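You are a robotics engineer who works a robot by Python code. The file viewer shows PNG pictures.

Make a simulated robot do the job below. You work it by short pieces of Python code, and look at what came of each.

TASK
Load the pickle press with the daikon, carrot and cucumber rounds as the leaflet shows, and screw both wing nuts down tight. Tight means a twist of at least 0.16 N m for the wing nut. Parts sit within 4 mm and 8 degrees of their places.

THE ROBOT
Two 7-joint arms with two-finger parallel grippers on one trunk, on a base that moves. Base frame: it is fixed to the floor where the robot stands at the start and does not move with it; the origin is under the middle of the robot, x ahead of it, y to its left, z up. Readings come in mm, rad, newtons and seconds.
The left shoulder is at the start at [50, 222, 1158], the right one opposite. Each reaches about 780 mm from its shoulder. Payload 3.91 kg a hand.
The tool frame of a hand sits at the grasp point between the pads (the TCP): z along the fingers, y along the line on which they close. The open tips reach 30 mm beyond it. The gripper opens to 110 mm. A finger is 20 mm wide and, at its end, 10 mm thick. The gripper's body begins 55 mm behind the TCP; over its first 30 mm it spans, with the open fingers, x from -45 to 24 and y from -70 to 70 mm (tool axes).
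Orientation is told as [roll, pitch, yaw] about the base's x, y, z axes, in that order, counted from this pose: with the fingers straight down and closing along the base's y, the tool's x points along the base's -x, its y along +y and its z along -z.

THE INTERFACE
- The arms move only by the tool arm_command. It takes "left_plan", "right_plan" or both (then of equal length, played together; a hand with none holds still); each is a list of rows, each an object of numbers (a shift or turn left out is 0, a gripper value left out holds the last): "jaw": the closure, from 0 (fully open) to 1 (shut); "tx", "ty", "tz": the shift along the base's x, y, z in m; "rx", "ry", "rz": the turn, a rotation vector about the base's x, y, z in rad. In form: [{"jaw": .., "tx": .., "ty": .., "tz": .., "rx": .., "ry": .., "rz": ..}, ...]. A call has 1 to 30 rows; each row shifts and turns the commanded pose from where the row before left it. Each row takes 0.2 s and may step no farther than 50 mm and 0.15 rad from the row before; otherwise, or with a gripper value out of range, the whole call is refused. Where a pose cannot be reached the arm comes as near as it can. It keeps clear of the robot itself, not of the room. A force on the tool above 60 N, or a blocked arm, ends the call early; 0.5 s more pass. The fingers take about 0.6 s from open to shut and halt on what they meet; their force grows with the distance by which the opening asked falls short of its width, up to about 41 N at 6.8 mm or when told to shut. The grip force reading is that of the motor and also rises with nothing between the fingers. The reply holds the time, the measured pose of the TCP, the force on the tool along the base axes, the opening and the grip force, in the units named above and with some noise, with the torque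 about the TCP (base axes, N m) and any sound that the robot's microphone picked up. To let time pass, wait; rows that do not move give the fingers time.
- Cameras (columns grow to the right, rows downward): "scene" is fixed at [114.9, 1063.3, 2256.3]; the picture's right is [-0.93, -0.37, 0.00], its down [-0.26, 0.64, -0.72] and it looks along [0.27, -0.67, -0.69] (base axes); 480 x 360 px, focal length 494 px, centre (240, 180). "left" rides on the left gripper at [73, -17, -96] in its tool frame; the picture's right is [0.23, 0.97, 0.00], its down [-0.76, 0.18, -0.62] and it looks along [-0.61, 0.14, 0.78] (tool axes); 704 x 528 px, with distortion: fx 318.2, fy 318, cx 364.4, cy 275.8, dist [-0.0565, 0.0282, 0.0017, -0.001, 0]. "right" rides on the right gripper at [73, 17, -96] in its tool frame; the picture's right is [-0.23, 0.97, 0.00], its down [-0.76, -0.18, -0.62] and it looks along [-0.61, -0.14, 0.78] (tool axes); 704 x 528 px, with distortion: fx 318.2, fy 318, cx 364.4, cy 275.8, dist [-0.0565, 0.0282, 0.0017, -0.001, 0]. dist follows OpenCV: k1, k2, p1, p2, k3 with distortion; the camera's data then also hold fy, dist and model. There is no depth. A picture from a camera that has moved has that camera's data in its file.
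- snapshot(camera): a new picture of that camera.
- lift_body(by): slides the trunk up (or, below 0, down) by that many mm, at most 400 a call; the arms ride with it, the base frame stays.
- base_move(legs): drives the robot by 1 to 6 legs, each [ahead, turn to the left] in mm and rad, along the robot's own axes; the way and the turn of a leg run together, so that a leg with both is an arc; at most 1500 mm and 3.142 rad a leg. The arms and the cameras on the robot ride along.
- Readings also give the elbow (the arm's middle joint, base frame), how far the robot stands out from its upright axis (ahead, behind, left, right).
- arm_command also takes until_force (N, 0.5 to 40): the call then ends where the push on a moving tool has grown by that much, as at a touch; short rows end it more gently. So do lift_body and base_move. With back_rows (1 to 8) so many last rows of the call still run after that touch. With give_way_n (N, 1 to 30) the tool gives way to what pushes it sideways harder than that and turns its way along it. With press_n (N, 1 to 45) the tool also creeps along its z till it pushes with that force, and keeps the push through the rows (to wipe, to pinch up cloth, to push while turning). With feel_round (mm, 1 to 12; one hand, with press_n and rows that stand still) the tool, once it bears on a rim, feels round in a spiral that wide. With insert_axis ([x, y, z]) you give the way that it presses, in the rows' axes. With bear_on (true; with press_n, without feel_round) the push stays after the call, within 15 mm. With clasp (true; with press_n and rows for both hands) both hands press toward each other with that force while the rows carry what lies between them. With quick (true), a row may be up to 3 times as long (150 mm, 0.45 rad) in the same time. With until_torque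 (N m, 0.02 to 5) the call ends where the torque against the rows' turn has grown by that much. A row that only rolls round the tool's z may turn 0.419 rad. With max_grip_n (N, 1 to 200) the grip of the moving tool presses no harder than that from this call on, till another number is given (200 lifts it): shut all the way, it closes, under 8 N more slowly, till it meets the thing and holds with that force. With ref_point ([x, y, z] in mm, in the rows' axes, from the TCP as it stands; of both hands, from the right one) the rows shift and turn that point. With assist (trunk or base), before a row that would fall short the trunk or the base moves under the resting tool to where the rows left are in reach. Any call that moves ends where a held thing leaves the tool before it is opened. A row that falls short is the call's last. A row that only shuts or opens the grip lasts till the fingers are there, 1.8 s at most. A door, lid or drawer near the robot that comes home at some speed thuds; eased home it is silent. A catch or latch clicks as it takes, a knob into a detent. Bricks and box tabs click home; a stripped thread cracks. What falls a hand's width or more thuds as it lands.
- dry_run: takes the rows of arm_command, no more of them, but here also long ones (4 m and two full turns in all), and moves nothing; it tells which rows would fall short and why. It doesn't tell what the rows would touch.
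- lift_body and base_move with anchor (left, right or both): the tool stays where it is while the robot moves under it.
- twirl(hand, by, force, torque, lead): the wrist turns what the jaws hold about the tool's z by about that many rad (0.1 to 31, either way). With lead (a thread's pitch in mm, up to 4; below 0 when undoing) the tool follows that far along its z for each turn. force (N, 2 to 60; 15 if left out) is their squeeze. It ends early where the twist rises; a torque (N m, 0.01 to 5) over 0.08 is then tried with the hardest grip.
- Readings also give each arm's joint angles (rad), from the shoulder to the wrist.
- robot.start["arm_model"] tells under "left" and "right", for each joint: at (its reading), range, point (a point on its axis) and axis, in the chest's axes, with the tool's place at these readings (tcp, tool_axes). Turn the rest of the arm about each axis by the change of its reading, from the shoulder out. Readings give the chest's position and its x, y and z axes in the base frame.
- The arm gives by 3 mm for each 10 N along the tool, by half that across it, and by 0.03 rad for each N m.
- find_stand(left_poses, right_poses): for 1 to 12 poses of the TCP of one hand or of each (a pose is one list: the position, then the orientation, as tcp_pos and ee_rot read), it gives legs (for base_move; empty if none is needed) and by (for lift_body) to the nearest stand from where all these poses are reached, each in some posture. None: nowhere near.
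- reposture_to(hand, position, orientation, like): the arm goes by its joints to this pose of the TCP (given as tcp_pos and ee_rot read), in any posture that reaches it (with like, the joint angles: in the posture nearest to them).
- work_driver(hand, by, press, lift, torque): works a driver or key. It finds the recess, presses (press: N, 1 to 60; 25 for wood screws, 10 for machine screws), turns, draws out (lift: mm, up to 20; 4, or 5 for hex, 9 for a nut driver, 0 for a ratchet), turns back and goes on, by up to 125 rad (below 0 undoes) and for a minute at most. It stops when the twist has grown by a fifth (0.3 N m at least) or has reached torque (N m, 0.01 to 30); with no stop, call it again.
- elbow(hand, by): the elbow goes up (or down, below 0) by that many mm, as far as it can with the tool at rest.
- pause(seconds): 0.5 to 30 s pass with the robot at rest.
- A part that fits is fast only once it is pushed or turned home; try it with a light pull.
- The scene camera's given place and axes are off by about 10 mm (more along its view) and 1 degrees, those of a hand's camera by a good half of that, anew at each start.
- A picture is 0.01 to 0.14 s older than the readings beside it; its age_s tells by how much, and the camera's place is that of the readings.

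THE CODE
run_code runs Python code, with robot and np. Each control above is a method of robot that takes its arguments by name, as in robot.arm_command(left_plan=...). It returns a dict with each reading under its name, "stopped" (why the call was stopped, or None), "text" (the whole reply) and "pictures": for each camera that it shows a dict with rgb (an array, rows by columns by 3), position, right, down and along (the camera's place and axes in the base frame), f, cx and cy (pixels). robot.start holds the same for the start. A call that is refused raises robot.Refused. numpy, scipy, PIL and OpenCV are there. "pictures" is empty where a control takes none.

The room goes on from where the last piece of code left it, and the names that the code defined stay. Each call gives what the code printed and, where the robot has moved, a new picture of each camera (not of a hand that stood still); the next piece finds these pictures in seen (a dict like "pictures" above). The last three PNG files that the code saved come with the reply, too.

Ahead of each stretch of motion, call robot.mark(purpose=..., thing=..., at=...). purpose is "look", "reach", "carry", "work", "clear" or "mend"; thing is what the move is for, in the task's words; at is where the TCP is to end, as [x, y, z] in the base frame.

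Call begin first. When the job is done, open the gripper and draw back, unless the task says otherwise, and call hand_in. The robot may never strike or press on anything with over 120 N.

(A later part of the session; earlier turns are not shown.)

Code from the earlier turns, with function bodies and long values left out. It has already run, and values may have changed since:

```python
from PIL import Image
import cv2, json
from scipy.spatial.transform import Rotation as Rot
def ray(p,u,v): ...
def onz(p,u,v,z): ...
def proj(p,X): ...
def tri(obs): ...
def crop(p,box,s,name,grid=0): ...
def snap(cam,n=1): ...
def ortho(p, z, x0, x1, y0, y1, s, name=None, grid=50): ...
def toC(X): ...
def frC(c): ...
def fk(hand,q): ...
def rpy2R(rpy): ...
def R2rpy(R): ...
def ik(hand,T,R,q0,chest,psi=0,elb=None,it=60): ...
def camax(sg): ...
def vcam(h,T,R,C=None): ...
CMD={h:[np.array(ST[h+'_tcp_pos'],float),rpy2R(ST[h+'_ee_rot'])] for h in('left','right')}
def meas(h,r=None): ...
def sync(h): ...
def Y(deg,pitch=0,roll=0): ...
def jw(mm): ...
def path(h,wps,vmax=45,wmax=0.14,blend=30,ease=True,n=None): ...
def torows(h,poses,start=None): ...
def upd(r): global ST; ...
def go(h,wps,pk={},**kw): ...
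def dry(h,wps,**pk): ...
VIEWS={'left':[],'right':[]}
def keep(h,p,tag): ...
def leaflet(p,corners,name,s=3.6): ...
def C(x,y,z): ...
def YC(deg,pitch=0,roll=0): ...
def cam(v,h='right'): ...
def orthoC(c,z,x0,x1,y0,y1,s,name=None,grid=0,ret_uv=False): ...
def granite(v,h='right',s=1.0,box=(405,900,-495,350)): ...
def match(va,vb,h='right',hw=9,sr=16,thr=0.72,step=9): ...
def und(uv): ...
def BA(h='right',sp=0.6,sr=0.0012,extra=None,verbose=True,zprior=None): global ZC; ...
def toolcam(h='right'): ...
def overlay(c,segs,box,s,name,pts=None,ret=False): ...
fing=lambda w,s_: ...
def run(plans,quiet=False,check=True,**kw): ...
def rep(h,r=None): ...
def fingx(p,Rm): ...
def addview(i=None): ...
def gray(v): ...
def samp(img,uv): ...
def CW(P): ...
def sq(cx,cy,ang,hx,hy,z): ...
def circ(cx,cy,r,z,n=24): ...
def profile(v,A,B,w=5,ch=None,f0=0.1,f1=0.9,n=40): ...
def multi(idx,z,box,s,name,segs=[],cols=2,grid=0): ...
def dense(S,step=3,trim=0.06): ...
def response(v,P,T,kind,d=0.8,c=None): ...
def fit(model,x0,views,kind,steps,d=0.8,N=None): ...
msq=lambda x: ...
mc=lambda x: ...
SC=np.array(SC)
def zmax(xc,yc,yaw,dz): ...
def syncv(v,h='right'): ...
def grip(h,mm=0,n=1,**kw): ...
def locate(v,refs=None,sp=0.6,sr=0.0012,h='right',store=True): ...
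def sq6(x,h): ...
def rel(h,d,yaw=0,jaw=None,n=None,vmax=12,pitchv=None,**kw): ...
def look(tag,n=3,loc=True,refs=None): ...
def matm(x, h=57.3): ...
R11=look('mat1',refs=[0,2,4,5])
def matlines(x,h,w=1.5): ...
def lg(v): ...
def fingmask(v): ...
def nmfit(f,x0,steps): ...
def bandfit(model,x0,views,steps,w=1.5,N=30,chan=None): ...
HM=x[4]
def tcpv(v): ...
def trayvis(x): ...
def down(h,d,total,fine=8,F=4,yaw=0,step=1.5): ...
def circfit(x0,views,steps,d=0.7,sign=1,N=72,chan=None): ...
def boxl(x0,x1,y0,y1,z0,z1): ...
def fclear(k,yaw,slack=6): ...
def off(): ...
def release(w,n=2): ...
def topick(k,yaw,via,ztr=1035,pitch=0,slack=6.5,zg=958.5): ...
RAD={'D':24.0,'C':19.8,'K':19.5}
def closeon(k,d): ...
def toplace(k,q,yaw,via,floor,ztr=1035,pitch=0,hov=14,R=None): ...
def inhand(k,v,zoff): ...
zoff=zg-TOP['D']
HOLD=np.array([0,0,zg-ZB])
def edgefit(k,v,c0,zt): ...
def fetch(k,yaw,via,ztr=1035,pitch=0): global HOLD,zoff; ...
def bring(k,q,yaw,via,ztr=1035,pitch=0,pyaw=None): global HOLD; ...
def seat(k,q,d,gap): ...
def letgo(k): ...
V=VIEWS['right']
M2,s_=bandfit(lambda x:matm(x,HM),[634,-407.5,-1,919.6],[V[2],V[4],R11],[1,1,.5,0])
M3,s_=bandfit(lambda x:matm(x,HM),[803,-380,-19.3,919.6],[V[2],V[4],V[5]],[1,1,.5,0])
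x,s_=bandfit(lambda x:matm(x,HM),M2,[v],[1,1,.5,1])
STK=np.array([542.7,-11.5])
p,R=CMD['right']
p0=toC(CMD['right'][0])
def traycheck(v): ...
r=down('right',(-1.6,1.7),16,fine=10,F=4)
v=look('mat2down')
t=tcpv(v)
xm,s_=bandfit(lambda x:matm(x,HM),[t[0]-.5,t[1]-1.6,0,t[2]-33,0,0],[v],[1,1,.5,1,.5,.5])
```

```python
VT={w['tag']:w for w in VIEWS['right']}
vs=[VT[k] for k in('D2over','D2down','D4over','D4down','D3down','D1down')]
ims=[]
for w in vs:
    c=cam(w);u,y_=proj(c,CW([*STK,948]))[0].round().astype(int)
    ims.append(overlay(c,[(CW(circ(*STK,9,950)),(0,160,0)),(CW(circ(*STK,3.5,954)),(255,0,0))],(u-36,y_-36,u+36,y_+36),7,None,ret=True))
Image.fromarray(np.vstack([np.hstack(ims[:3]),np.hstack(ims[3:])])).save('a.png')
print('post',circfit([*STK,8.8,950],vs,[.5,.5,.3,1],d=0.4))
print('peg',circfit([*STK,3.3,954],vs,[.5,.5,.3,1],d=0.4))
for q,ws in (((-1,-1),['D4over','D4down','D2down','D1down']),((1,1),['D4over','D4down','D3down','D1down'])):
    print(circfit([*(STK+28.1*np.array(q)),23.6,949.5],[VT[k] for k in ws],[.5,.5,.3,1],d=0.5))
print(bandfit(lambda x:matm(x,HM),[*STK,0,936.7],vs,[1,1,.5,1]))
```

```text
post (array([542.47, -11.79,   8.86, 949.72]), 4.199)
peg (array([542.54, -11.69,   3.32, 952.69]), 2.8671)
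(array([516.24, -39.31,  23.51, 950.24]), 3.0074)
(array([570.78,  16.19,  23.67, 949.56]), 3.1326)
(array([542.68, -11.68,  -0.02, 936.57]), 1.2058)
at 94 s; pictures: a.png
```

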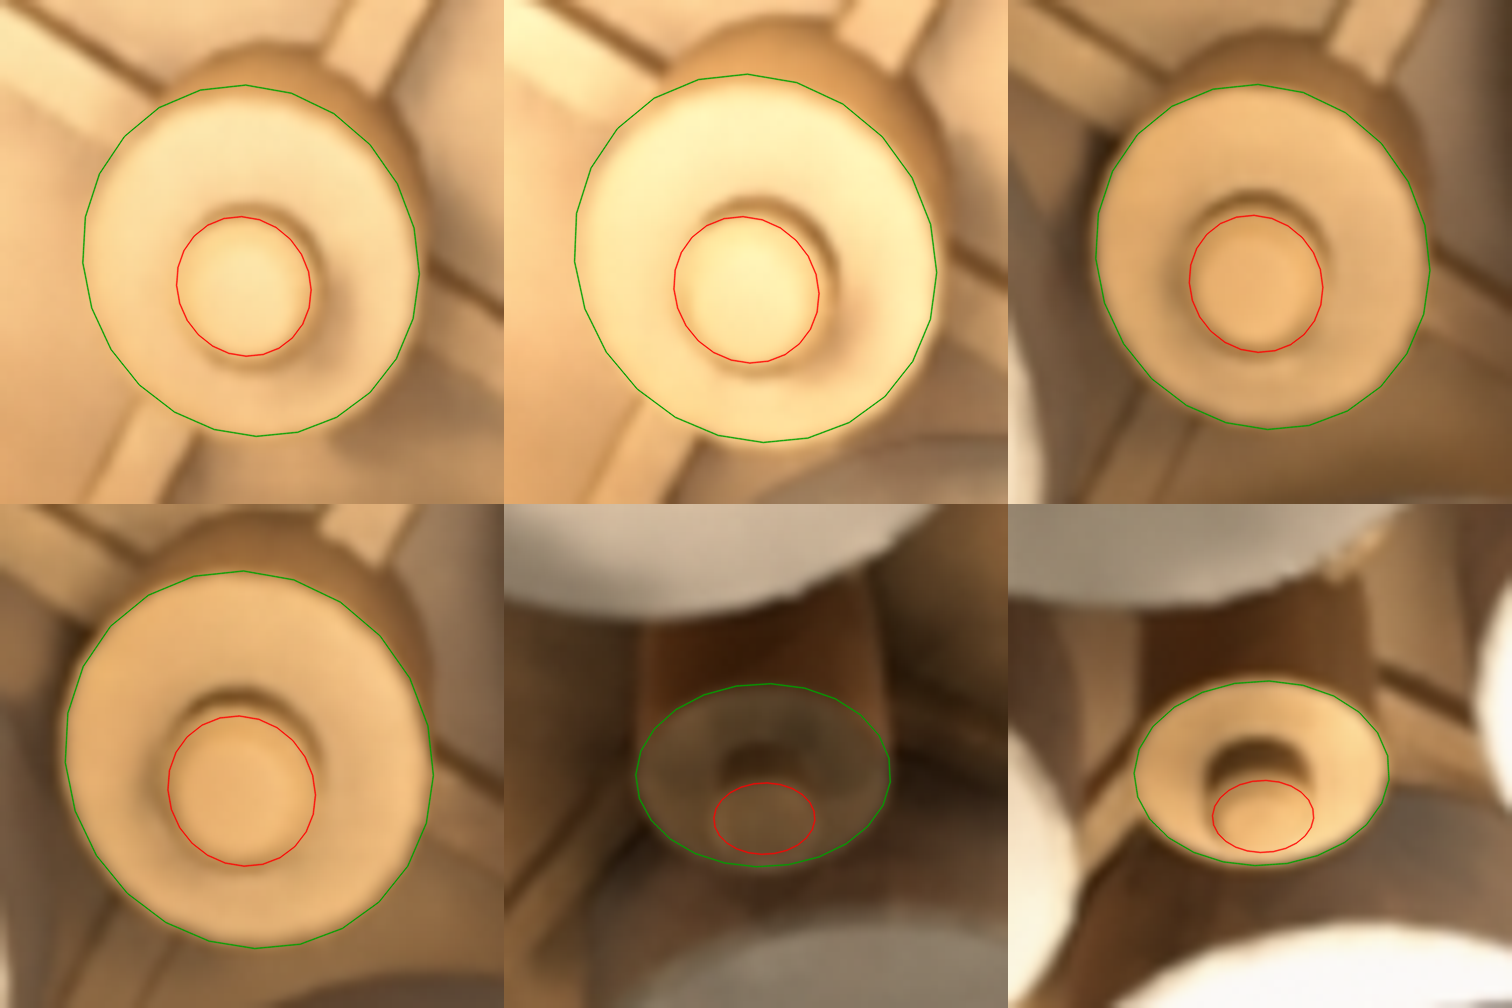

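```python
robot.mark(purpose="work",thing="second mat",at=C(*STK,992).tolist())
r=down('right',(0.8,-0.8),4,fine=4,F=5,step=1)
v=look('mat2down2');t=tcpv(v)
xm,s_=bandfit(lambda x:matm(x,HM),[t[0],t[1]-1.6,0,t[2]-33,0,0],[v],[1,1,.5,1,.5,.5]);print('mat',xm,s_,'rel',xm[[0,1,3]]-t)
```

```text
right: t=95.0 tcpC=[541.5, -11.0, 992.9] cmdC=[541.5, -11.0, 992.9] rotC=[0.2, 0.1, -103.5] FC=[-0.0, 1.0, 0.9] TC=[0.01, 0.01, 0.01] w=16.7 gf=24.4 q=[1.41, 1.16, -1.51, 2.18, -1.67, 1.54, 0.08] elbC=[478.0, -294.0, 1194.0] chestz=1213.3 stop=stopped in row 4 (right hand): the force on the tool changed by as much as was asked; the commanded pose now lies on the row's line, as far along as the tool got
   ["stopped in row 4 (right hand): the force on the tool changed by as much as was asked; the commanded pose now lies on the row's line, as far along as the tool got"]
located 229 dT C [0.18 0.86 0.41] dR [0.02 0.01 0.01] res 0.21
mat [541.7  -11.48  -0.05 960.59  -0.03  -0.28] 0.3325 rel [ -0.01  -1.3  -32.72]
at 95 s; pictures: scene
```

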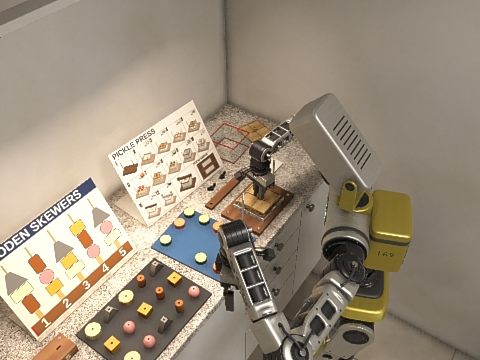

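```python
STK=np.array([541.9,-11.5]);RIB=960.6;FL=958.6;MA=0
syncv(v)
robot.mark(purpose="clear",thing="second mat",at=C(*STK,1040).tolist())
release(28)
fetch('C1',-45,[(612,70)],ztr=1040)
d,gap,ok=bring('C1',(1,-1),-45,[(612,80)],ztr=1040)
if ok: seat('C1',(1,-1),d,gap)
```

```text
right: t=98.4 tcpC=[594.7, 168.3, 956.3] cmdC=[593.8, 168.6, 957.8] rotC=[-0.2, 0.1, -45.2] FC=[0.0, -0.6, 0.1] TC=[0.03, 0.02, 0.01] w=52.9 gf=0.2 q=[1.39, 0.5, -1.55, 1.57, -1.73, 1.51, -0.89] elbC=[546.0, -115.0, 1166.0] chestz=1216.5 stop=None
located 15 dT C [-0.44 -0.81 -0.44] dR [-0.05  0.13  0.06] res 0.62
round [593.66 170.01  18.9 ] 0.7347 was [593.84 168.62] tcp [594.23 167.53 955.86]
right: t=100.0 tcpC=[592.9, 170.5, 957.2] cmdC=[593.3, 171.1, 959.2] rotC=[-0.2, 0.1, -45.2] FC=[-1.1, -0.2, 0.5] TC=[-0.02, 0.03, 0.01] w=37.6 gf=11.7 q=[1.39, 0.5, -1.55, 1.57, -1.73, 1.51, -0.88] elbC=[546.0, -112.0, 1167.0] chestz=1216.4 stop=None
located 20 dT C [-0.3  -0.93  0.32] dR [-0.06  0.15  0.12] res 1.08
hold [-0.1   0.05 35.52] 0.5521
right: t=102.3 tcpC=[570.5, -40.8, 1008.1] cmdC=[569.9, -39.6, 1008.1] rotC=[-0.2, 0.1, -45.2] FC=[0.8, 0.8, -1.0] TC=[-0.01, -0.02, -0.02] w=37.6 gf=11.6 q=[1.4, 1.23, -1.44, 2.1, -1.63, 1.57, -1.09] elbC=[463.0, -308.0, 1196.0] chestz=1216.5 stop=None
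code19:11: RuntimeWarning: overflow encountered in cast
  uv=proj(c,W).reshape(*XX.shape,2).astype(np.float32)
located 314 dT C [-0.6   0.35  0.04] dR [-0.04  0.   -0.01] res 0.19
round [569.88 -40.47  18.59] 0.4309 mat [541.14 -11.72  -0.09 960.6 ] 0.2402 d [-0.68  0.6 ] gap 14.026006711643731
at 102 s; pictures: scene, right, a.png
```

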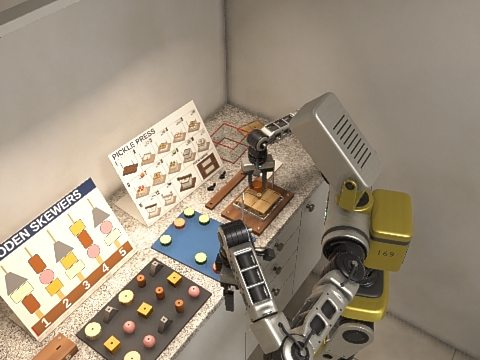

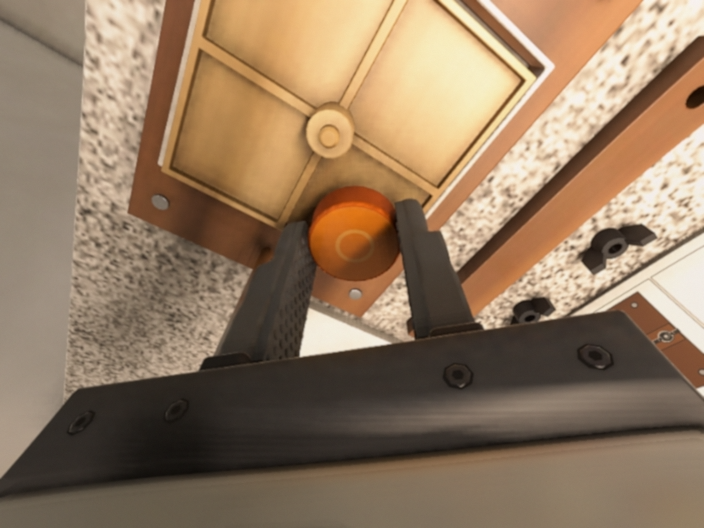

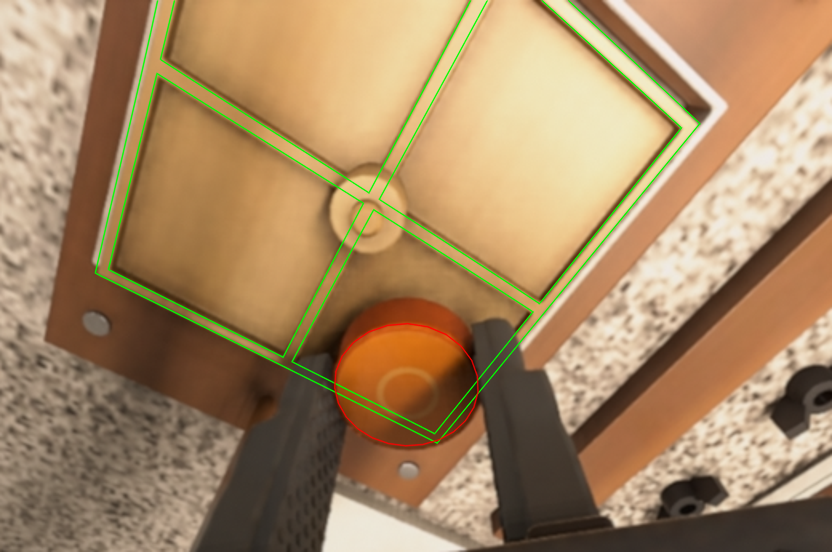

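```python
RAD['C']=19.4
seat('C1',(1,-1),d+np.array([1.2,0.4]),gap)
V=VIEWS['right']
crop(V[4],(540,0,704,240),5,'a.png',10)
crop(V[1],(0,190,130,340),7,'b.png',10)
crop(V[3],(560,170,704,340),7,'c.png',10)
```

```text
right: t=104.4 tcpC=[570.2, -38.8, 993.8] cmdC=[570.2, -38.8, 993.8] rotC=[-0.2, 0.1, -45.2] FC=[-0.2, -0.4, 1.8] TC=[-0.05, 0.03, 0.01] w=37.6 gf=11.2 q=[1.37, 1.22, -1.46, 2.09, -1.66, 1.54, -1.09] elbC=[464.0, -308.0, 1198.0] chestz=1216.4 stop=stopped in row 8 (right hand): the force on the tool changed by as much as was asked; the commanded pose now lies on the row's line, as far along as the tool got
   ["stopped in row 8 (right hand): the force on the tool changed by as much as was asked; the commanded pose now lies on the row's line, as far along as the tool got"]
located 270 dT C [0.04 0.05 0.68] dR [-0.08  0.03 -0.02] res 0.23
placed [ 28.37 -27.34] bottom-floor 0.4
at 104 s; pictures: scene, right, a.png, b.png, c.png
```

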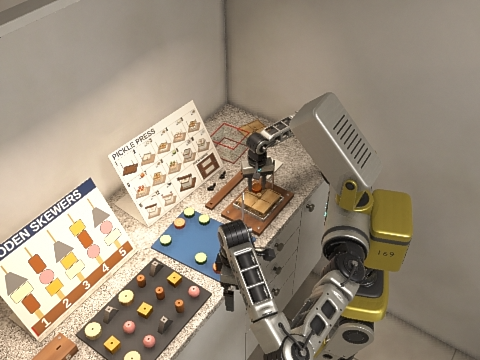

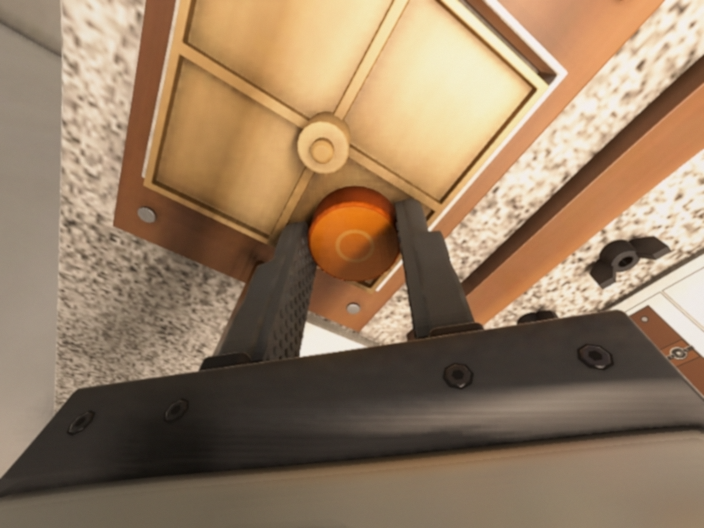

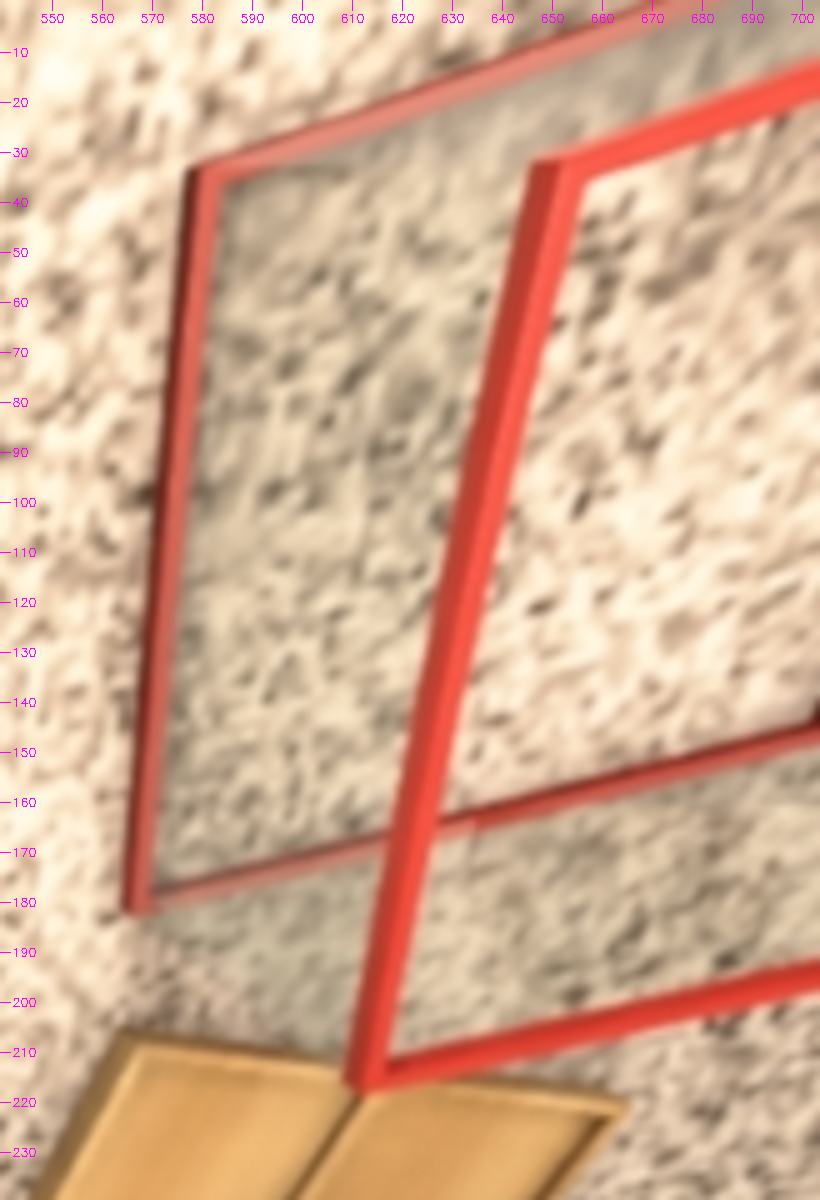

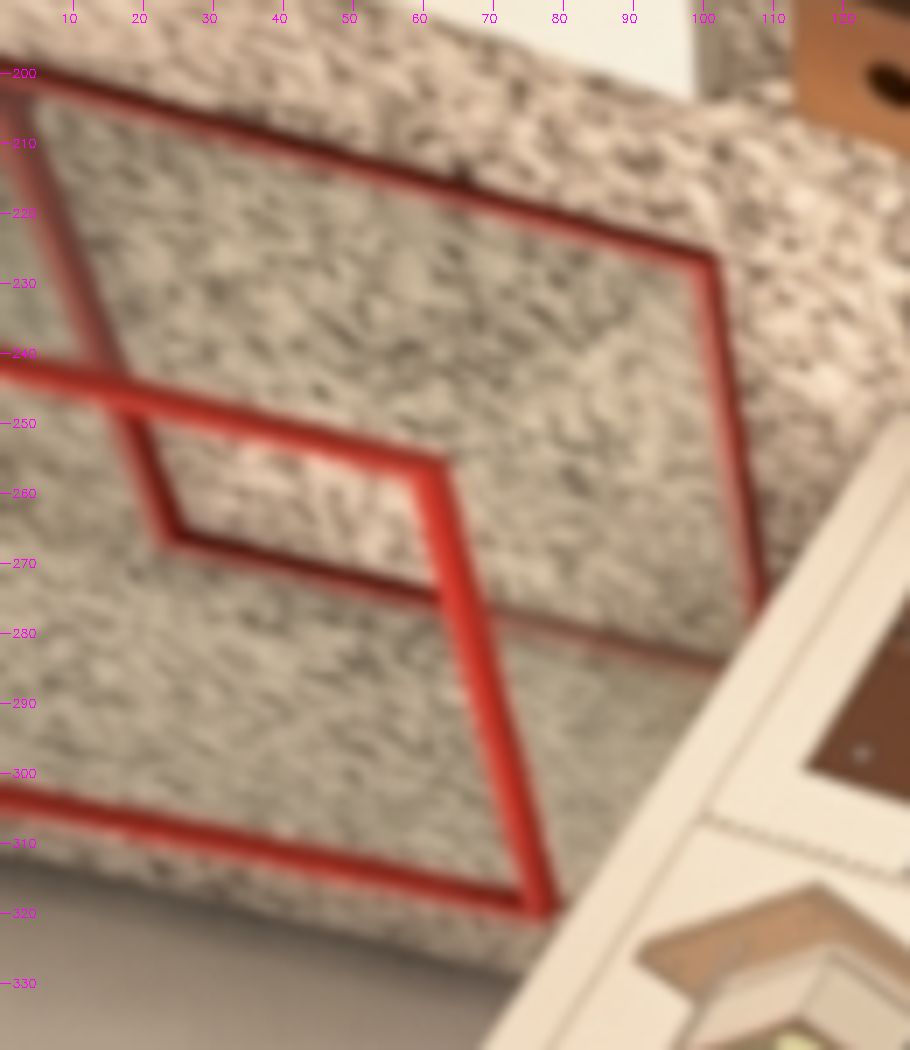

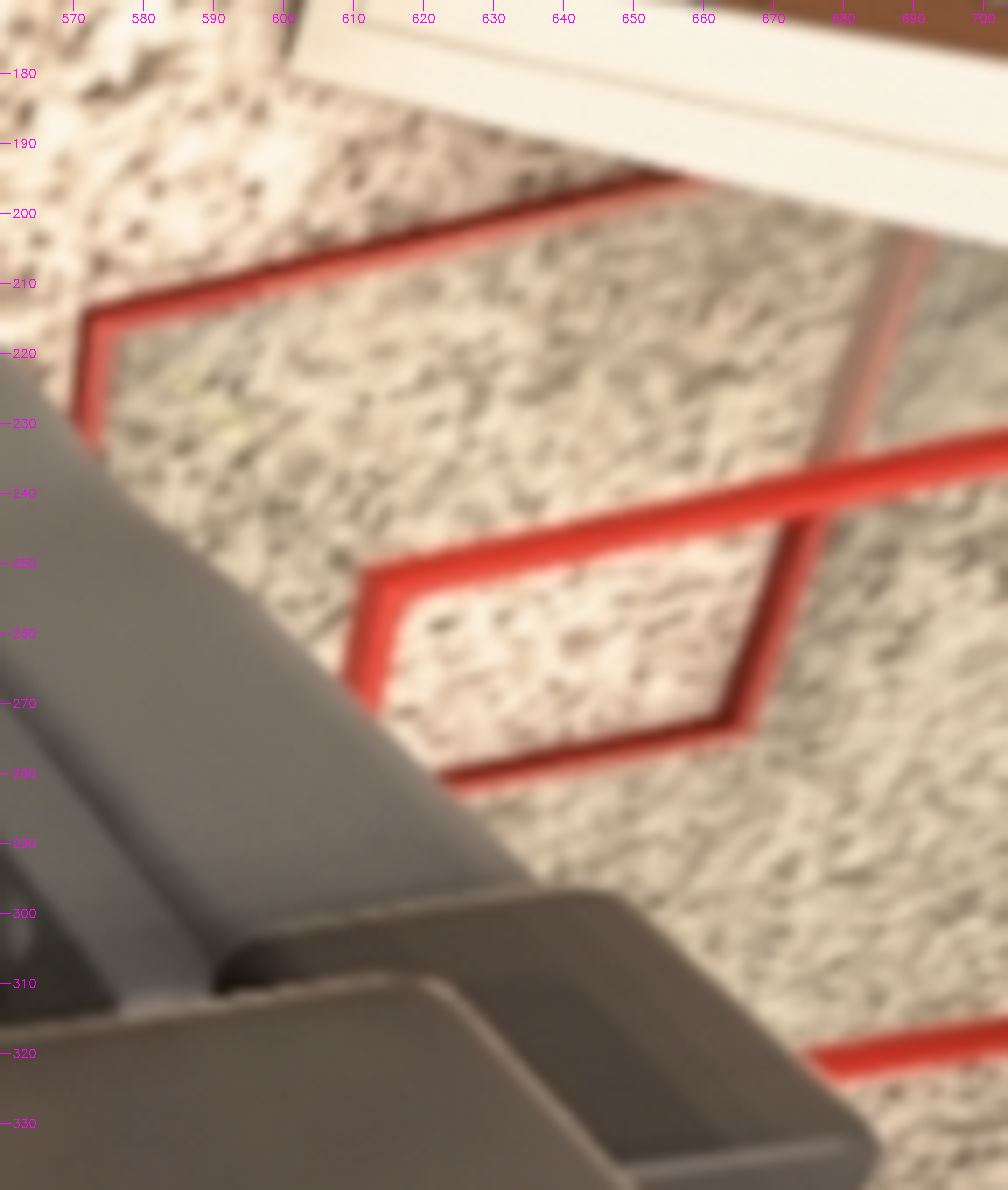

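```python
def red(v):
    if '_red' not in v:
        a=cv2.GaussianBlur(v['rgb'].astype(np.float32),(0,0),0.5);v['_red']=np.clip((a[...,0]-a[...,1])/(a[...,0]+a[...,1]+20),0,0.45)
    return v['_red']
def redfit(model,x0,views,steps,N=40):
    cs=[cam(v) for v in views];ff=np.linspace(.03,.97,N)[:,None]
    for v in views:
        if '_reds' not in v: v['_reds']=cv2.GaussianBlur(red(v),(0,0),1.6)
    def pts(x): return np.vstack([A+ff*(B-A) for S in model(x) for A,B in zip(S[:-1],S[1:])])
    oks=[]
    for v,c in zip(views,cs):
        uv=proj(c,CW(pts(np.array(x0,float))));ok=(uv[:,0]>8)&(uv[:,0]<695)&(uv[:,1]>8)&(uv[:,1]<520);ui=np.clip(uv.round().astype(int),0,[703,527]);oks.append(ok&~fingmask(v)[ui[:,1],ui[:,0]])
    def f(x):
        P=pts(x);return sum(samp(v['_reds'],proj(c,CW(P[ok]))).sum() for v,c,ok in zip(views,cs,oks))/len(P)
    return nmfit(f,x0,steps)
for nm,o in dict(tNL=[(V[4],651,34),(V[1],60.7,256.5),(V[3],614,252.5)],bNL=[(V[4],580,34.5),(V[1],100.3,227.3),(V[3],573.3,215.5)],bNR=[(V[4],567,180),(V[1],1.5,201.5)],bFR=[(V[1],23.8,266.3),(V[3],664.5,273)]).items():
    X,e=tri([(cam(w),a,b) for w,a,b in o]);print(nm,toC(X),e)
```

```text
tNL [ 757.3  -154.62  988.18] [0.1, 0.2, 0.2]
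bNL [ 756.89 -154.21  913.42] [0.2, 0.4, 0.2]
bNR [ 768.38 -276.99  911.25] [1.8, 1.8]
bFR [ 891.6  -271.81  910.38] [0.1, 0.1]
at 104 s; pictures: none, as the robot has not moved
```

```python
boxm=lambda x:[sq(x[0],x[1],x[2],x[3],x[3],x[4]),sq(x[0],x[1],x[2],x[3],x[3],x[5])]
BX,s_=redfit(boxm,[824,-213,3,61.5,988,911.5],[V[1],V[2],V[3],V[4]],[1.5,1.5,1.5,.7,1,1]);print(BX,s_)
a=overlay(cam(V[4]),[(CW(S),(0,255,255)) for S in boxm(BX)],(540,0,704,240),4,None,ret=True)
b=overlay(cam(V[1]),[(CW(S),(0,255,255)) for S in boxm(BX)],(0,180,130,340),6,None,ret=True)
Image.fromarray(np.hstack([a,b])).save('a.png')
```

```text
[ 823.01 -211.96    3.85   61.69  988.59  912.48] 0.5745
at 104 s; pictures: a.png
```

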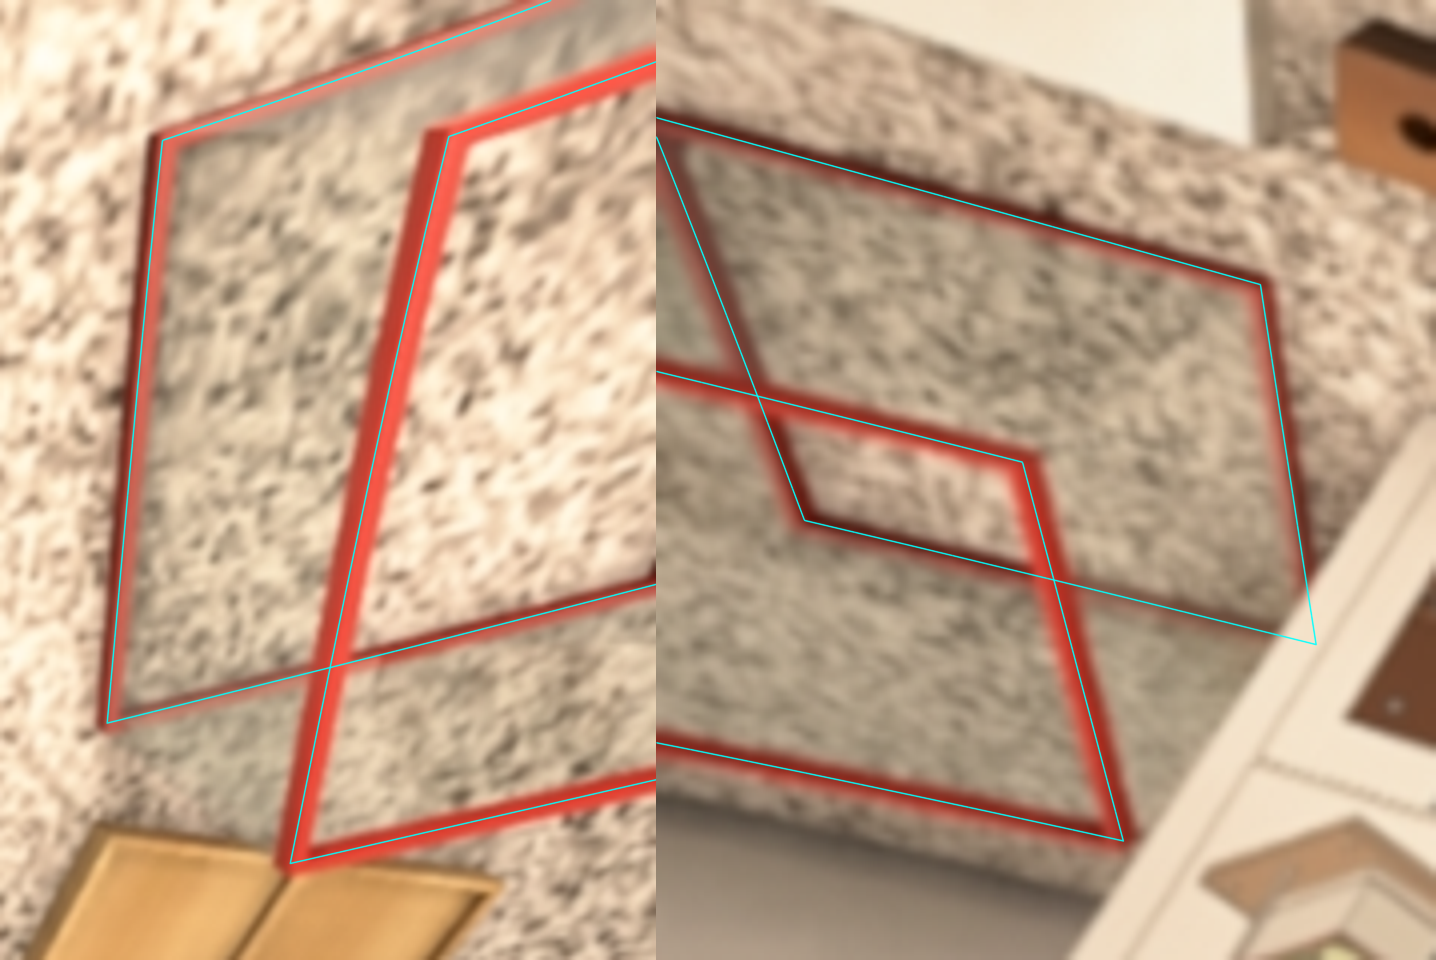

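```python
STK=np.array([541.3,-11.6]);BIAS=np.array([1.2,0.4])
import warnings; warnings.filterwarnings('ignore')
def bring(k,q,yaw,via,ztr=1040,pitch=0,pyaw=None):
    global HOLD
    if pyaw is not None: HOLD=Rot.from_rotvec([0,0,np.radians(yaw-pyaw)]).as_matrix()@HOLD
    HOLD[:2]+=BIAS
    r=toplace(k,q,yaw,via,FL,ztr=ztr,pitch=pitch); assert not r['bad']
    HOLD[:2]-=BIAS
    v=look(k+'over');t=tcpv(v)
    xe,s_=edgefit(k,v,t[:2]-HOLD[:2],t[2]-zoff)
    xm,s2=bandfit(lambda x:matm(x,HM),[*STK,MA,RIB],[v],[1,1,.5,0])
    a=np.radians(xm[2]);tgt=BIAS+xm[:2]+np.array([[np.cos(a),-np.sin(a)],[np.sin(a),np.cos(a)]])@(28.1*np.array(q));d=tgt-xe[:2]
    print('round',xe,s_,'mat',xm,s2,'d',d,'gap',t[2]-HOLD[2]-FL)
    overlay(cam(v),[(S,(0,255,0)) for S in matlines(xm,HM)]+[(CW(circ(*xe,t[2]-zoff)),(255,0,0))],(100,0,620,345),1.6,'a.png')
    return d,t[2]-HOLD[2]-FL,(s_>0.3 and s2>0.06 and np.linalg.norm(xe[:2]-t[:2]+HOLD[:2])<1.5 and np.linalg.norm(d)<5 and np.linalg.norm(xm[:2]-STK)<2)
print(fclear('C3',-65))
letgo('C1')
fetch('C3',-65,[(474,75)],ztr=1040)
d,gap,ok=bring('C3',(-1,1),-45,[(478,90)],pyaw=-65)
if ok: seat('C3',(-1,1),d,gap)
```

```text
14.8
right: t=108.1 tcpC=[486.5, 308.1, 958.1] cmdC=[488.1, 306.6, 957.8] rotC=[-0.1, -0.2, -64.8] FC=[1.0, -0.5, 0.3] TC=[-0.02, -0.01, -0.01] w=53.8 gf=0.0 q=[1.37, 0.03, -1.56, 1.38, -1.77, 1.54, -0.27] elbC=[514.0, 21.0, 1159.0] chestz=1220.4 stop=None
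located 28 dT C [-0.11 -0.68  1.27] dR [0.   0.02 0.03] res 0.24
round [488.22 308.53  19.23] 0.8725 was [488.06 306.56] tcp [486.38 307.45 959.37]
right: t=109.6 tcpC=[489.6, 309.3, 956.5] cmdC=[489.9, 307.7, 955.7] rotC=[-0.1, -0.3, -65.1] FC=[1.0, -0.6, 0.2] TC=[0.02, 0.01, -0.01] w=38.1 gf=8.6 q=[1.37, 0.03, -1.56, 1.36, -1.77, 1.54, -0.28] elbC=[515.0, 22.0, 1163.0] chestz=1220.4 stop=None
located 27 dT C [-0.28 -1.44  0.72] dR [0.01 0.02 0.04] res 0.26
hold [ 0.61 -0.88 35.22] 0.7441
right: t=112.3 tcpC=[515.0, 15.4, 1006.6] cmdC=[515.3, 16.3, 1007.8] rotC=[-0.1, -0.2, -45.1] FC=[-0.2, -0.5, -0.1] TC=[0.0, 0.0, 0.02] w=38.1 gf=8.8 q=[1.38, 1.07, -1.41, 2.25, -1.65, 1.62, -0.79] elbC=[495.0, -271.0, 1184.0] chestz=1210.4 stop=None
located 303 dT C [ 0.04 -0.16  0.28] dR [ 0.02 -0.02  0.15] res 0.21
round [513.75  16.41  18.69] 0.4674 mat [540.99 -11.39   0.06 960.6 ] 0.2343 d [0.31 0.68] gap 13.065192956524584
right: t=114.2 tcpC=[516.2, 16.2, 993.6] cmdC=[516.2, 16.2, 993.6] rotC=[-0.1, -0.2, -45.2] FC=[1.7, -0.2, 0.7] TC=[0.01, 0.02, 0.0] w=38.1 gf=8.9 q=[1.35, 1.06, -1.42, 2.24, -1.69, 1.6, -0.8] elbC=[492.0, -270.0, 1179.0] chestz=1210.4 stop=stopped in row 7 (right hand): the force on the tool changed by as much as was asked; the commanded pose now lies on the row's line, as far along as the tool got
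   ["stopped in row 7 (right hand): the force on the tool changed by as much as was asked; the commanded pose now lies on the row's line, as far along as the tool got"]
located 271 dT C [-0.32 -0.01 -0.21] dR [-0.   -0.02  0.14] res 0.21
placed [-26.52  28.78] bottom-floor -0.4
at 114 s; pictures: scene, right, a.png
```

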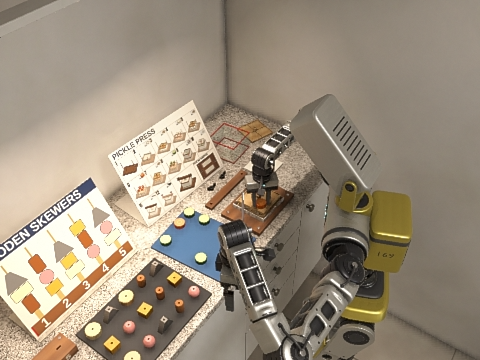

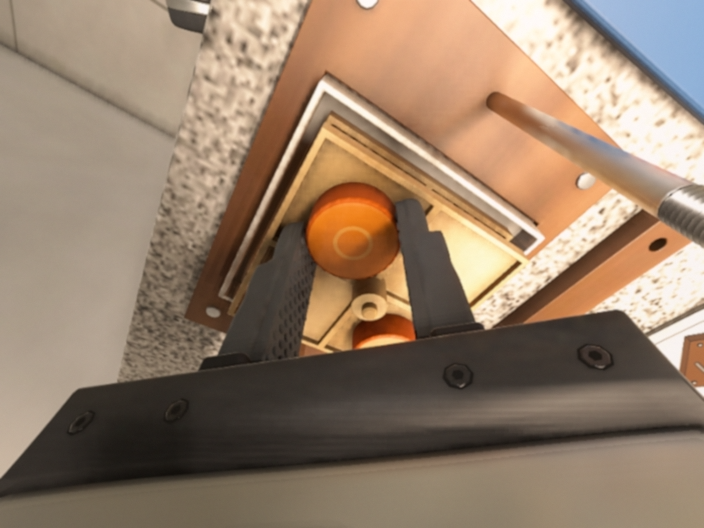

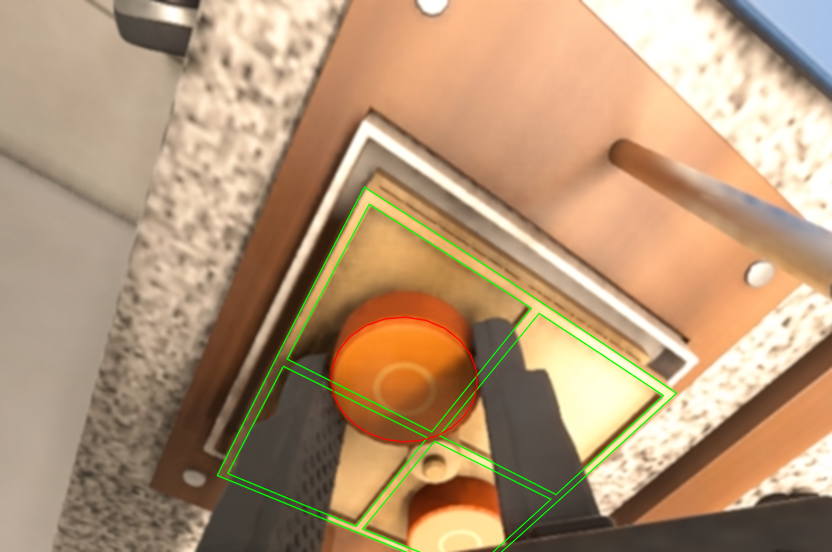

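```python
letgo('C3')
fetch('C2',-135,[(476,90)],ztr=1040)
d,gap,ok=bring('C2',(-1,-1),-135,[(478,70)])
if ok: seat('C2',(-1,-1),d,gap)
```

```text
right: t=118.4 tcpC=[483.2, 255.2, 957.6] cmdC=[482.8, 255.0, 957.8] rotC=[0.4, 0.2, -134.9] FC=[0.1, -0.7, 0.0] TC=[-0.0, 0.01, 0.01] w=52.2 gf=0.1 q=[1.36, 0.21, -1.53, 1.64, -1.78, 1.59, 1.03] elbC=[534.0, -29.0, 1148.0] chestz=1209.9 stop=None
located 34 dT C [ 0.17 -0.33  0.05] dR [ 0.02 -0.    0.05] res 0.28
round [484.45 256.08  19.22] 0.8373 was [482.76 254.95] tcp [483.37 254.85 957.65]
right: t=119.9 tcpC=[484.5, 256.7, 955.9] cmdC=[483.7, 256.3, 957.5] rotC=[0.0, 0.3, -134.8] FC=[-1.0, -0.5, -0.5] TC=[-0.0, -0.04, 0.02] w=38.2 gf=10.6 q=[1.35, 0.21, -1.53, 1.63, -1.78, 1.58, 1.02] elbC=[535.0, -28.0, 1147.0] chestz=1210.2 stop=None
located 31 dT C [-0.37 -0.69  1.35] dR [0.03 0.02 0.05] res 0.47
hold [-0.36 -0.2  35.25] 0.6728
right: t=122.5 tcpC=[514.8, -40.1, 1007.5] cmdC=[514.0, -39.5, 1007.8] rotC=[0.0, 0.3, -134.8] FC=[0.0, 0.3, 0.1] TC=[0.02, -0.01, 0.01] w=38.2 gf=10.2 q=[1.3, 1.29, -1.32, 2.32, -1.64, 1.61, 0.62] elbC=[450.0, -320.0, 1187.0] chestz=1210.3 stop=None
located 156 dT C [0.65 0.17 0.85] dR [0.01 0.04 0.05] res 0.31
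round [515.82 -39.71  18.91] 0.5747 mat [541.61 -12.09  -0.14 960.6 ] 0.3056 d [-1.19 -0.01] gap 14.504244632354016
right: t=124.6 tcpC=[513.4, -39.2, 992.6] cmdC=[513.4, -39.2, 992.6] rotC=[0.0, 0.3, -134.8] FC=[0.1, -0.3, 0.7] TC=[0.01, 0.0, 0.01] w=38.2 gf=10.0 q=[1.26, 1.29, -1.34, 2.32, -1.68, 1.58, 0.63] elbC=[448.0, -322.0, 1183.0] chestz=1210.2 stop=stopped in row 8 (right hand): the force on the tool changed by as much as was asked; the commanded pose now lies on the row's line, as far along as the tool got
   ["stopped in row 8 (right hand): the force on the tool changed by as much as was asked; the commanded pose now lies on the row's line, as far along as the tool got"]
located 114 dT C [ 0.14 -0.06  1.48] dR [0.   0.04 0.02] res 0.28
placed [-27.41 -27.54] bottom-floor 0.2
at 125 s; pictures: scene, right, a.png
```

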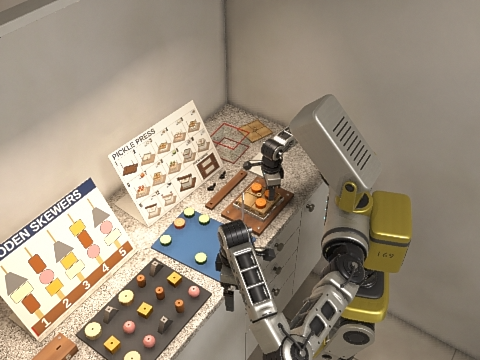

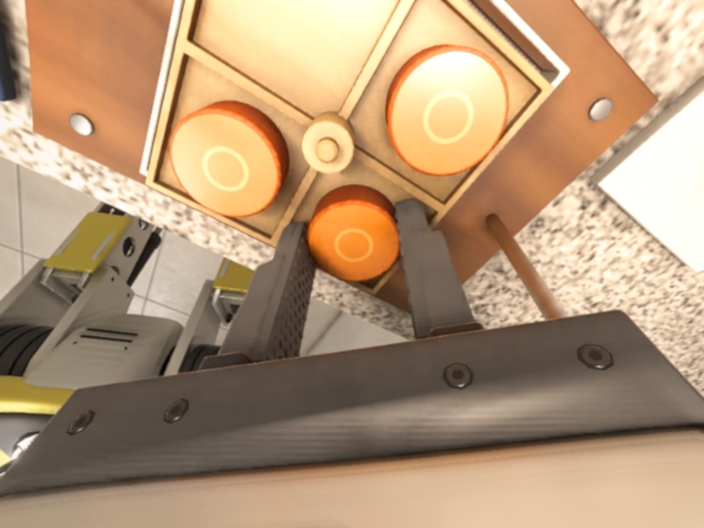

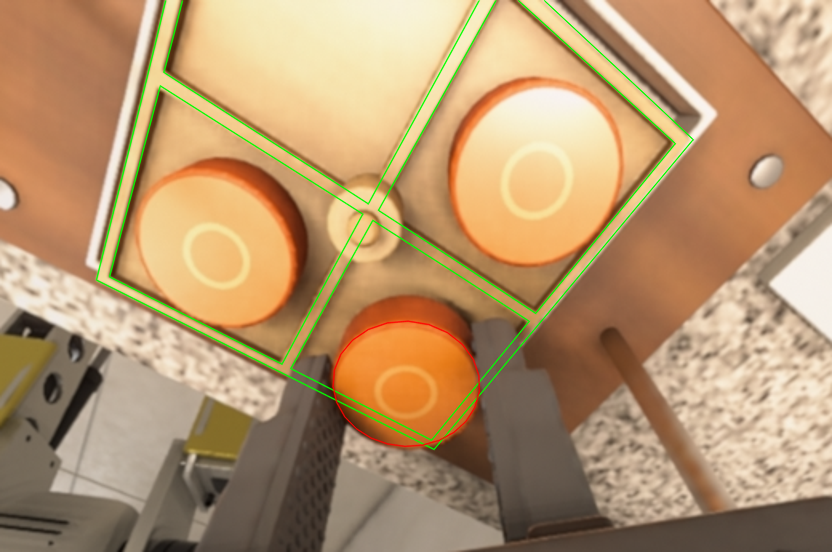

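```python
letgo('C2')
fetch('C4',-135,[(622,70)],ztr=1040)
d,gap,ok=bring('C4',(1,1),-135,[(628,82)])
if ok: seat('C4',(1,1),d,gap)
```

```text
right: t=128.3 tcpC=[715.7, 231.8, 956.7] cmdC=[717.1, 232.5, 957.8] rotC=[0.2, -0.2, -135.0] FC=[-0.1, -0.1, -0.5] TC=[0.01, -0.02, 0.0] w=52.6 gf=0.1 q=[1.42, 0.02, -1.42, 0.51, -1.78, 1.52, 0.09] elbC=[518.0, 25.0, 1171.0] chestz=1210.6 stop=None
located 83 dT C [ 0.74 -0.57  0.66] dR [ 0.01 -0.03 -0.01] res 0.36
round [720.2  233.76  19.12] 0.804 was [717.14 232.46] tcp [716.43 231.18 957.36]
right: t=129.7 tcpC=[720.9, 236.5, 958.0] cmdC=[720.9, 235.2, 957.7] rotC=[0.1, -0.2, -135.0] FC=[-0.3, 0.2, 0.1] TC=[-0.0, 0.01, 0.01] w=38.0 gf=10.4 q=[1.43, -0.03, -1.41, 0.41, -1.78, 1.51, 0.04] elbC=[510.0, 39.0, 1171.0] chestz=1210.6 stop=None
located 87 dT C [-1.15 -1.81  0.36] dR [ 0.04 -0.01 -0.07] res 0.37
hold [ 0.36  0.09 36.36] 0.5445
right: t=132.1 tcpC=[570.1, 17.8, 1007.9] cmdC=[571.0, 17.0, 1009.0] rotC=[0.2, -0.2, -135.0] FC=[-0.2, -0.6, -0.4] TC=[-0.02, 0.03, -0.02] w=38.0 gf=10.3 q=[1.32, 1.02, -1.32, 2.04, -1.67, 1.67, 0.61] elbC=[500.0, -259.0, 1171.0] chestz=1210.6 stop=None
located 186 dT C [-0.53  0.29  0.35] dR [ 0.11 -0.   -0.02] res 0.22
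round [569.39  17.82  19.01] 0.5616 mat [541.51 -11.49  -0.15 960.6 ] 0.162 d [ 1.49 -0.88] gap 13.291397498208767
right: t=134.0 tcpC=[572.2, 16.8, 995.6] cmdC=[572.2, 16.8, 995.6] rotC=[0.2, -0.2, -135.0] FC=[-0.2, -0.9, 1.0] TC=[-0.01, 0.02, 0.02] w=38.0 gf=9.7 q=[1.3, 1.02, -1.33, 2.03, -1.7, 1.64, 0.59] elbC=[497.0, -261.0, 1169.0] chestz=1210.5 stop=stopped in row 7 (right hand): the force on the tool changed by as much as was asked; the commanded pose now lies on the row's line, as far along as the tool got
   ["stopped in row 7 (right hand): the force on the tool changed by as much as was asked; the commanded pose now lies on the row's line, as far along as the tool got"]
located 160 dT C [-0.3  -0.58 -0.51] dR [ 0.08  0.   -0.01] res 0.22
placed [30.44 27.66] bottom-floor 0.1
at 134 s; pictures: scene, right, a.png
```

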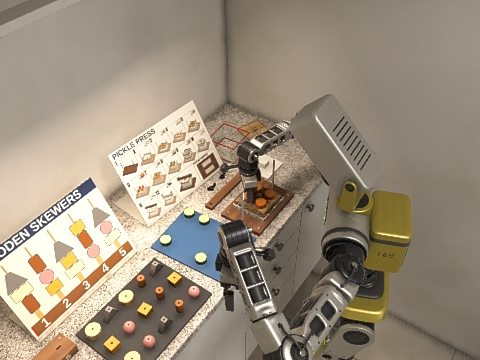

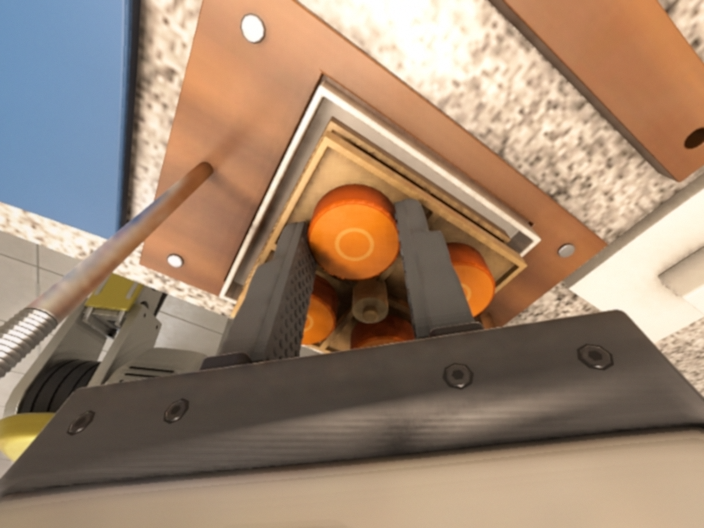

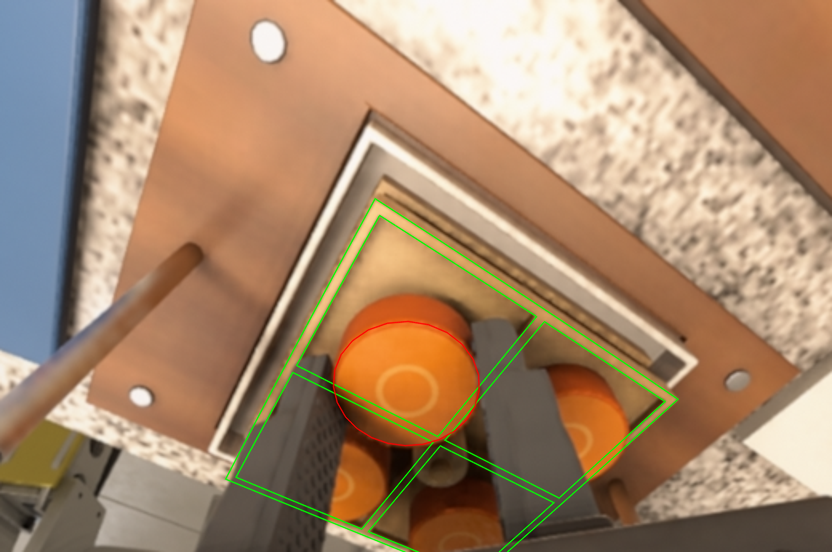

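```python
letgo('C4')
Rm3=YC(-185,15);ax=toC(Rm3[:,2]);print(ax)
g3=np.array([M3[0],M3[1],928.3])-25*ax
robot.mark(purpose="reach",thing="third mat",at=C(*g3).tolist())
p=toC(CMD['right'][0])
r=go('right',[(C(p[0],p[1],1048),),(C(635,-60,1052),YC(-148,3),jw(40)),(C(720,-310,1048),YC(-175,12),jw(33)),(C(*(g3+[-6,0,50])),Rm3,jw(32)),(C(*(g3+[0,0,11])),)],pk=dict(blend=28))
v=look('mat3',refs=[0,2,4,5]);t=tcpv(v)
x,s_=bandfit(lambda x:matm(x,HM),M3,[v],[1,1,.5,1]);print(x,s_,'TCP',t,'goal',g3)
```

```text
[ 0.26 -0.02 -0.97]
right: t=137.8 tcpC=[795.9, -380.3, 964.1] cmdC=[796.8, -379.4, 963.4] rotC=[-0.1, 14.9, 175.0] FC=[0.0, 0.8, -0.1] TC=[-0.02, -0.04, -0.03] w=32.1 gf=0.0 q=[1.23, 1.17, -1.22, 0.58, -1.65, 1.23, -0.13] elbC=[470.0, -296.0, 1175.0] chestz=1212.2 stop=None
located 131 dT C [-0.71  1.79 -0.07] dR [ 0.   -0.01  0.02] res 0.17
[ 803.38 -380.22  -19.31  919.52] 0.3459 TCP [ 795.16 -378.52  964.03] goal [ 796.77 -379.4   952.45]
at 138 s; pictures: scene, right
```

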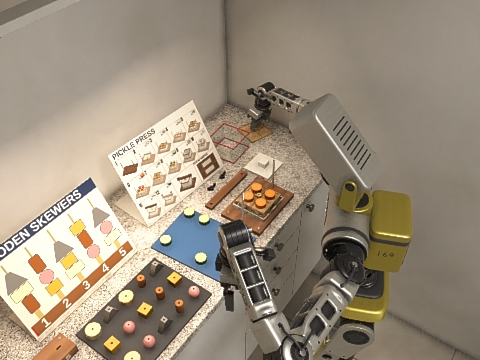

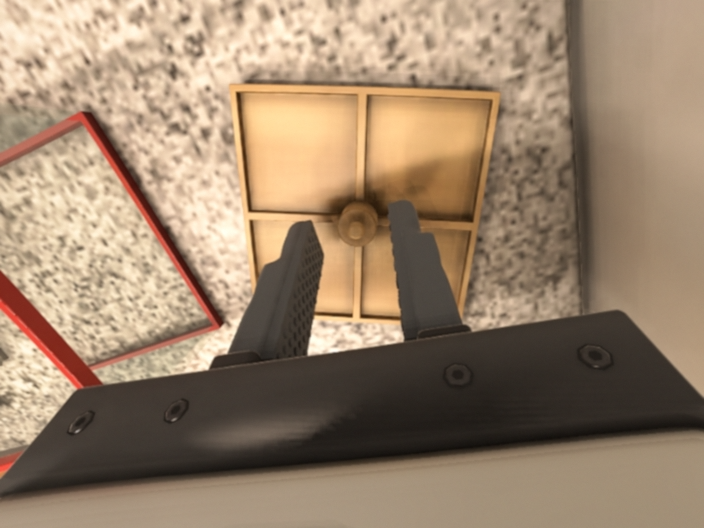

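```python
p,R=CMD['right']
r=run({'right':[(p+C(1.8,-1.1,-7),R,jw(28)),(p+C(1.8,-1.1,-11.5),R,jw(25)),(p+C(1.8,-1.1,-11.5),R,jw(25))]},quiet=True)
r=grip('right',0,max_grip_n=30)
assert 14<r['right_grip_width']<20
Rp=YC(-185+19.3,15);axp=toC(Rp[:,2]);gp=np.array([542.1,-11.4,928.3+65.2])-25*axp
robot.mark(purpose="carry",thing="third mat",at=C(*gp).tolist())
p0=toC(CMD['right'][0])
r=go('right',[(C(p0[0]-2,p0[1],1005),),(C(665,-305,1055),YC(-178,15)),(C(640,-14,1058),Rp),(C(gp[0],gp[1],1056),),(C(gp[0],gp[1],gp[2]+13),)],pk=dict(blend=24,vmax=42))
v=look('mat3over');t=tcpv(v)
c0=t+25*axp
xm,s_=bandfit(lambda x:matm(x,HM),[c0[0],c0[1],0,c0[2]-8.7,0,0],[v],[1,1,.5,1,.5,.5]);print('mat',xm,s_,'rel',xm[[0,1,3]]-t)
overlay(cam(v),[(S,(0,255,0)) for S in matlines(xm,HM)]+[(S,(0,0,255)) for S in matlines([541.4,-11.6,0,960.6],HM)[:1]]+[(CW(circ(*s[:2],4.2,928)),(255,0,0)) for s in SC],(100,0,620,345),2.6,'a.png')
```

```text
right: t=139.7 tcpC=[797.8, -381.5, 952.2] cmdC=[798.6, -380.5, 951.9] rotC=[-0.2, 15.2, 175.1] FC=[0.8, -0.1, 1.0] TC=[-0.04, 0.08, 0.03] w=16.7 gf=24.0 q=[1.21, 1.14, -1.21, 0.54, -1.63, 1.2, -0.16] elbC=[473.0, -289.0, 1170.0] chestz=1212.2 stop=None
right: t=143.6 tcpC=[535.3, -13.8, 1031.2] cmdC=[535.8, -13.0, 1030.6] rotC=[-0.2, 15.3, -165.7] FC=[-0.5, 0.2, -0.8] TC=[-0.0, 0.02, 0.01] w=16.7 gf=24.8 q=[1.24, 1.24, -1.21, 2.41, -1.86, 1.6, 1.27] elbC=[457.0, -311.0, 1180.0] chestz=1213.4 stop=None
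located 176 dT C [-0.17  0.05  0.33] dR [0.04 0.   0.02] res 0.26
mat [541.4  -12.01   0.17 999.29   0.33   0.81] 0.3338 rel [  6.27   1.76 -32.24]
at 144 s; pictures: scene, right, a.png
```

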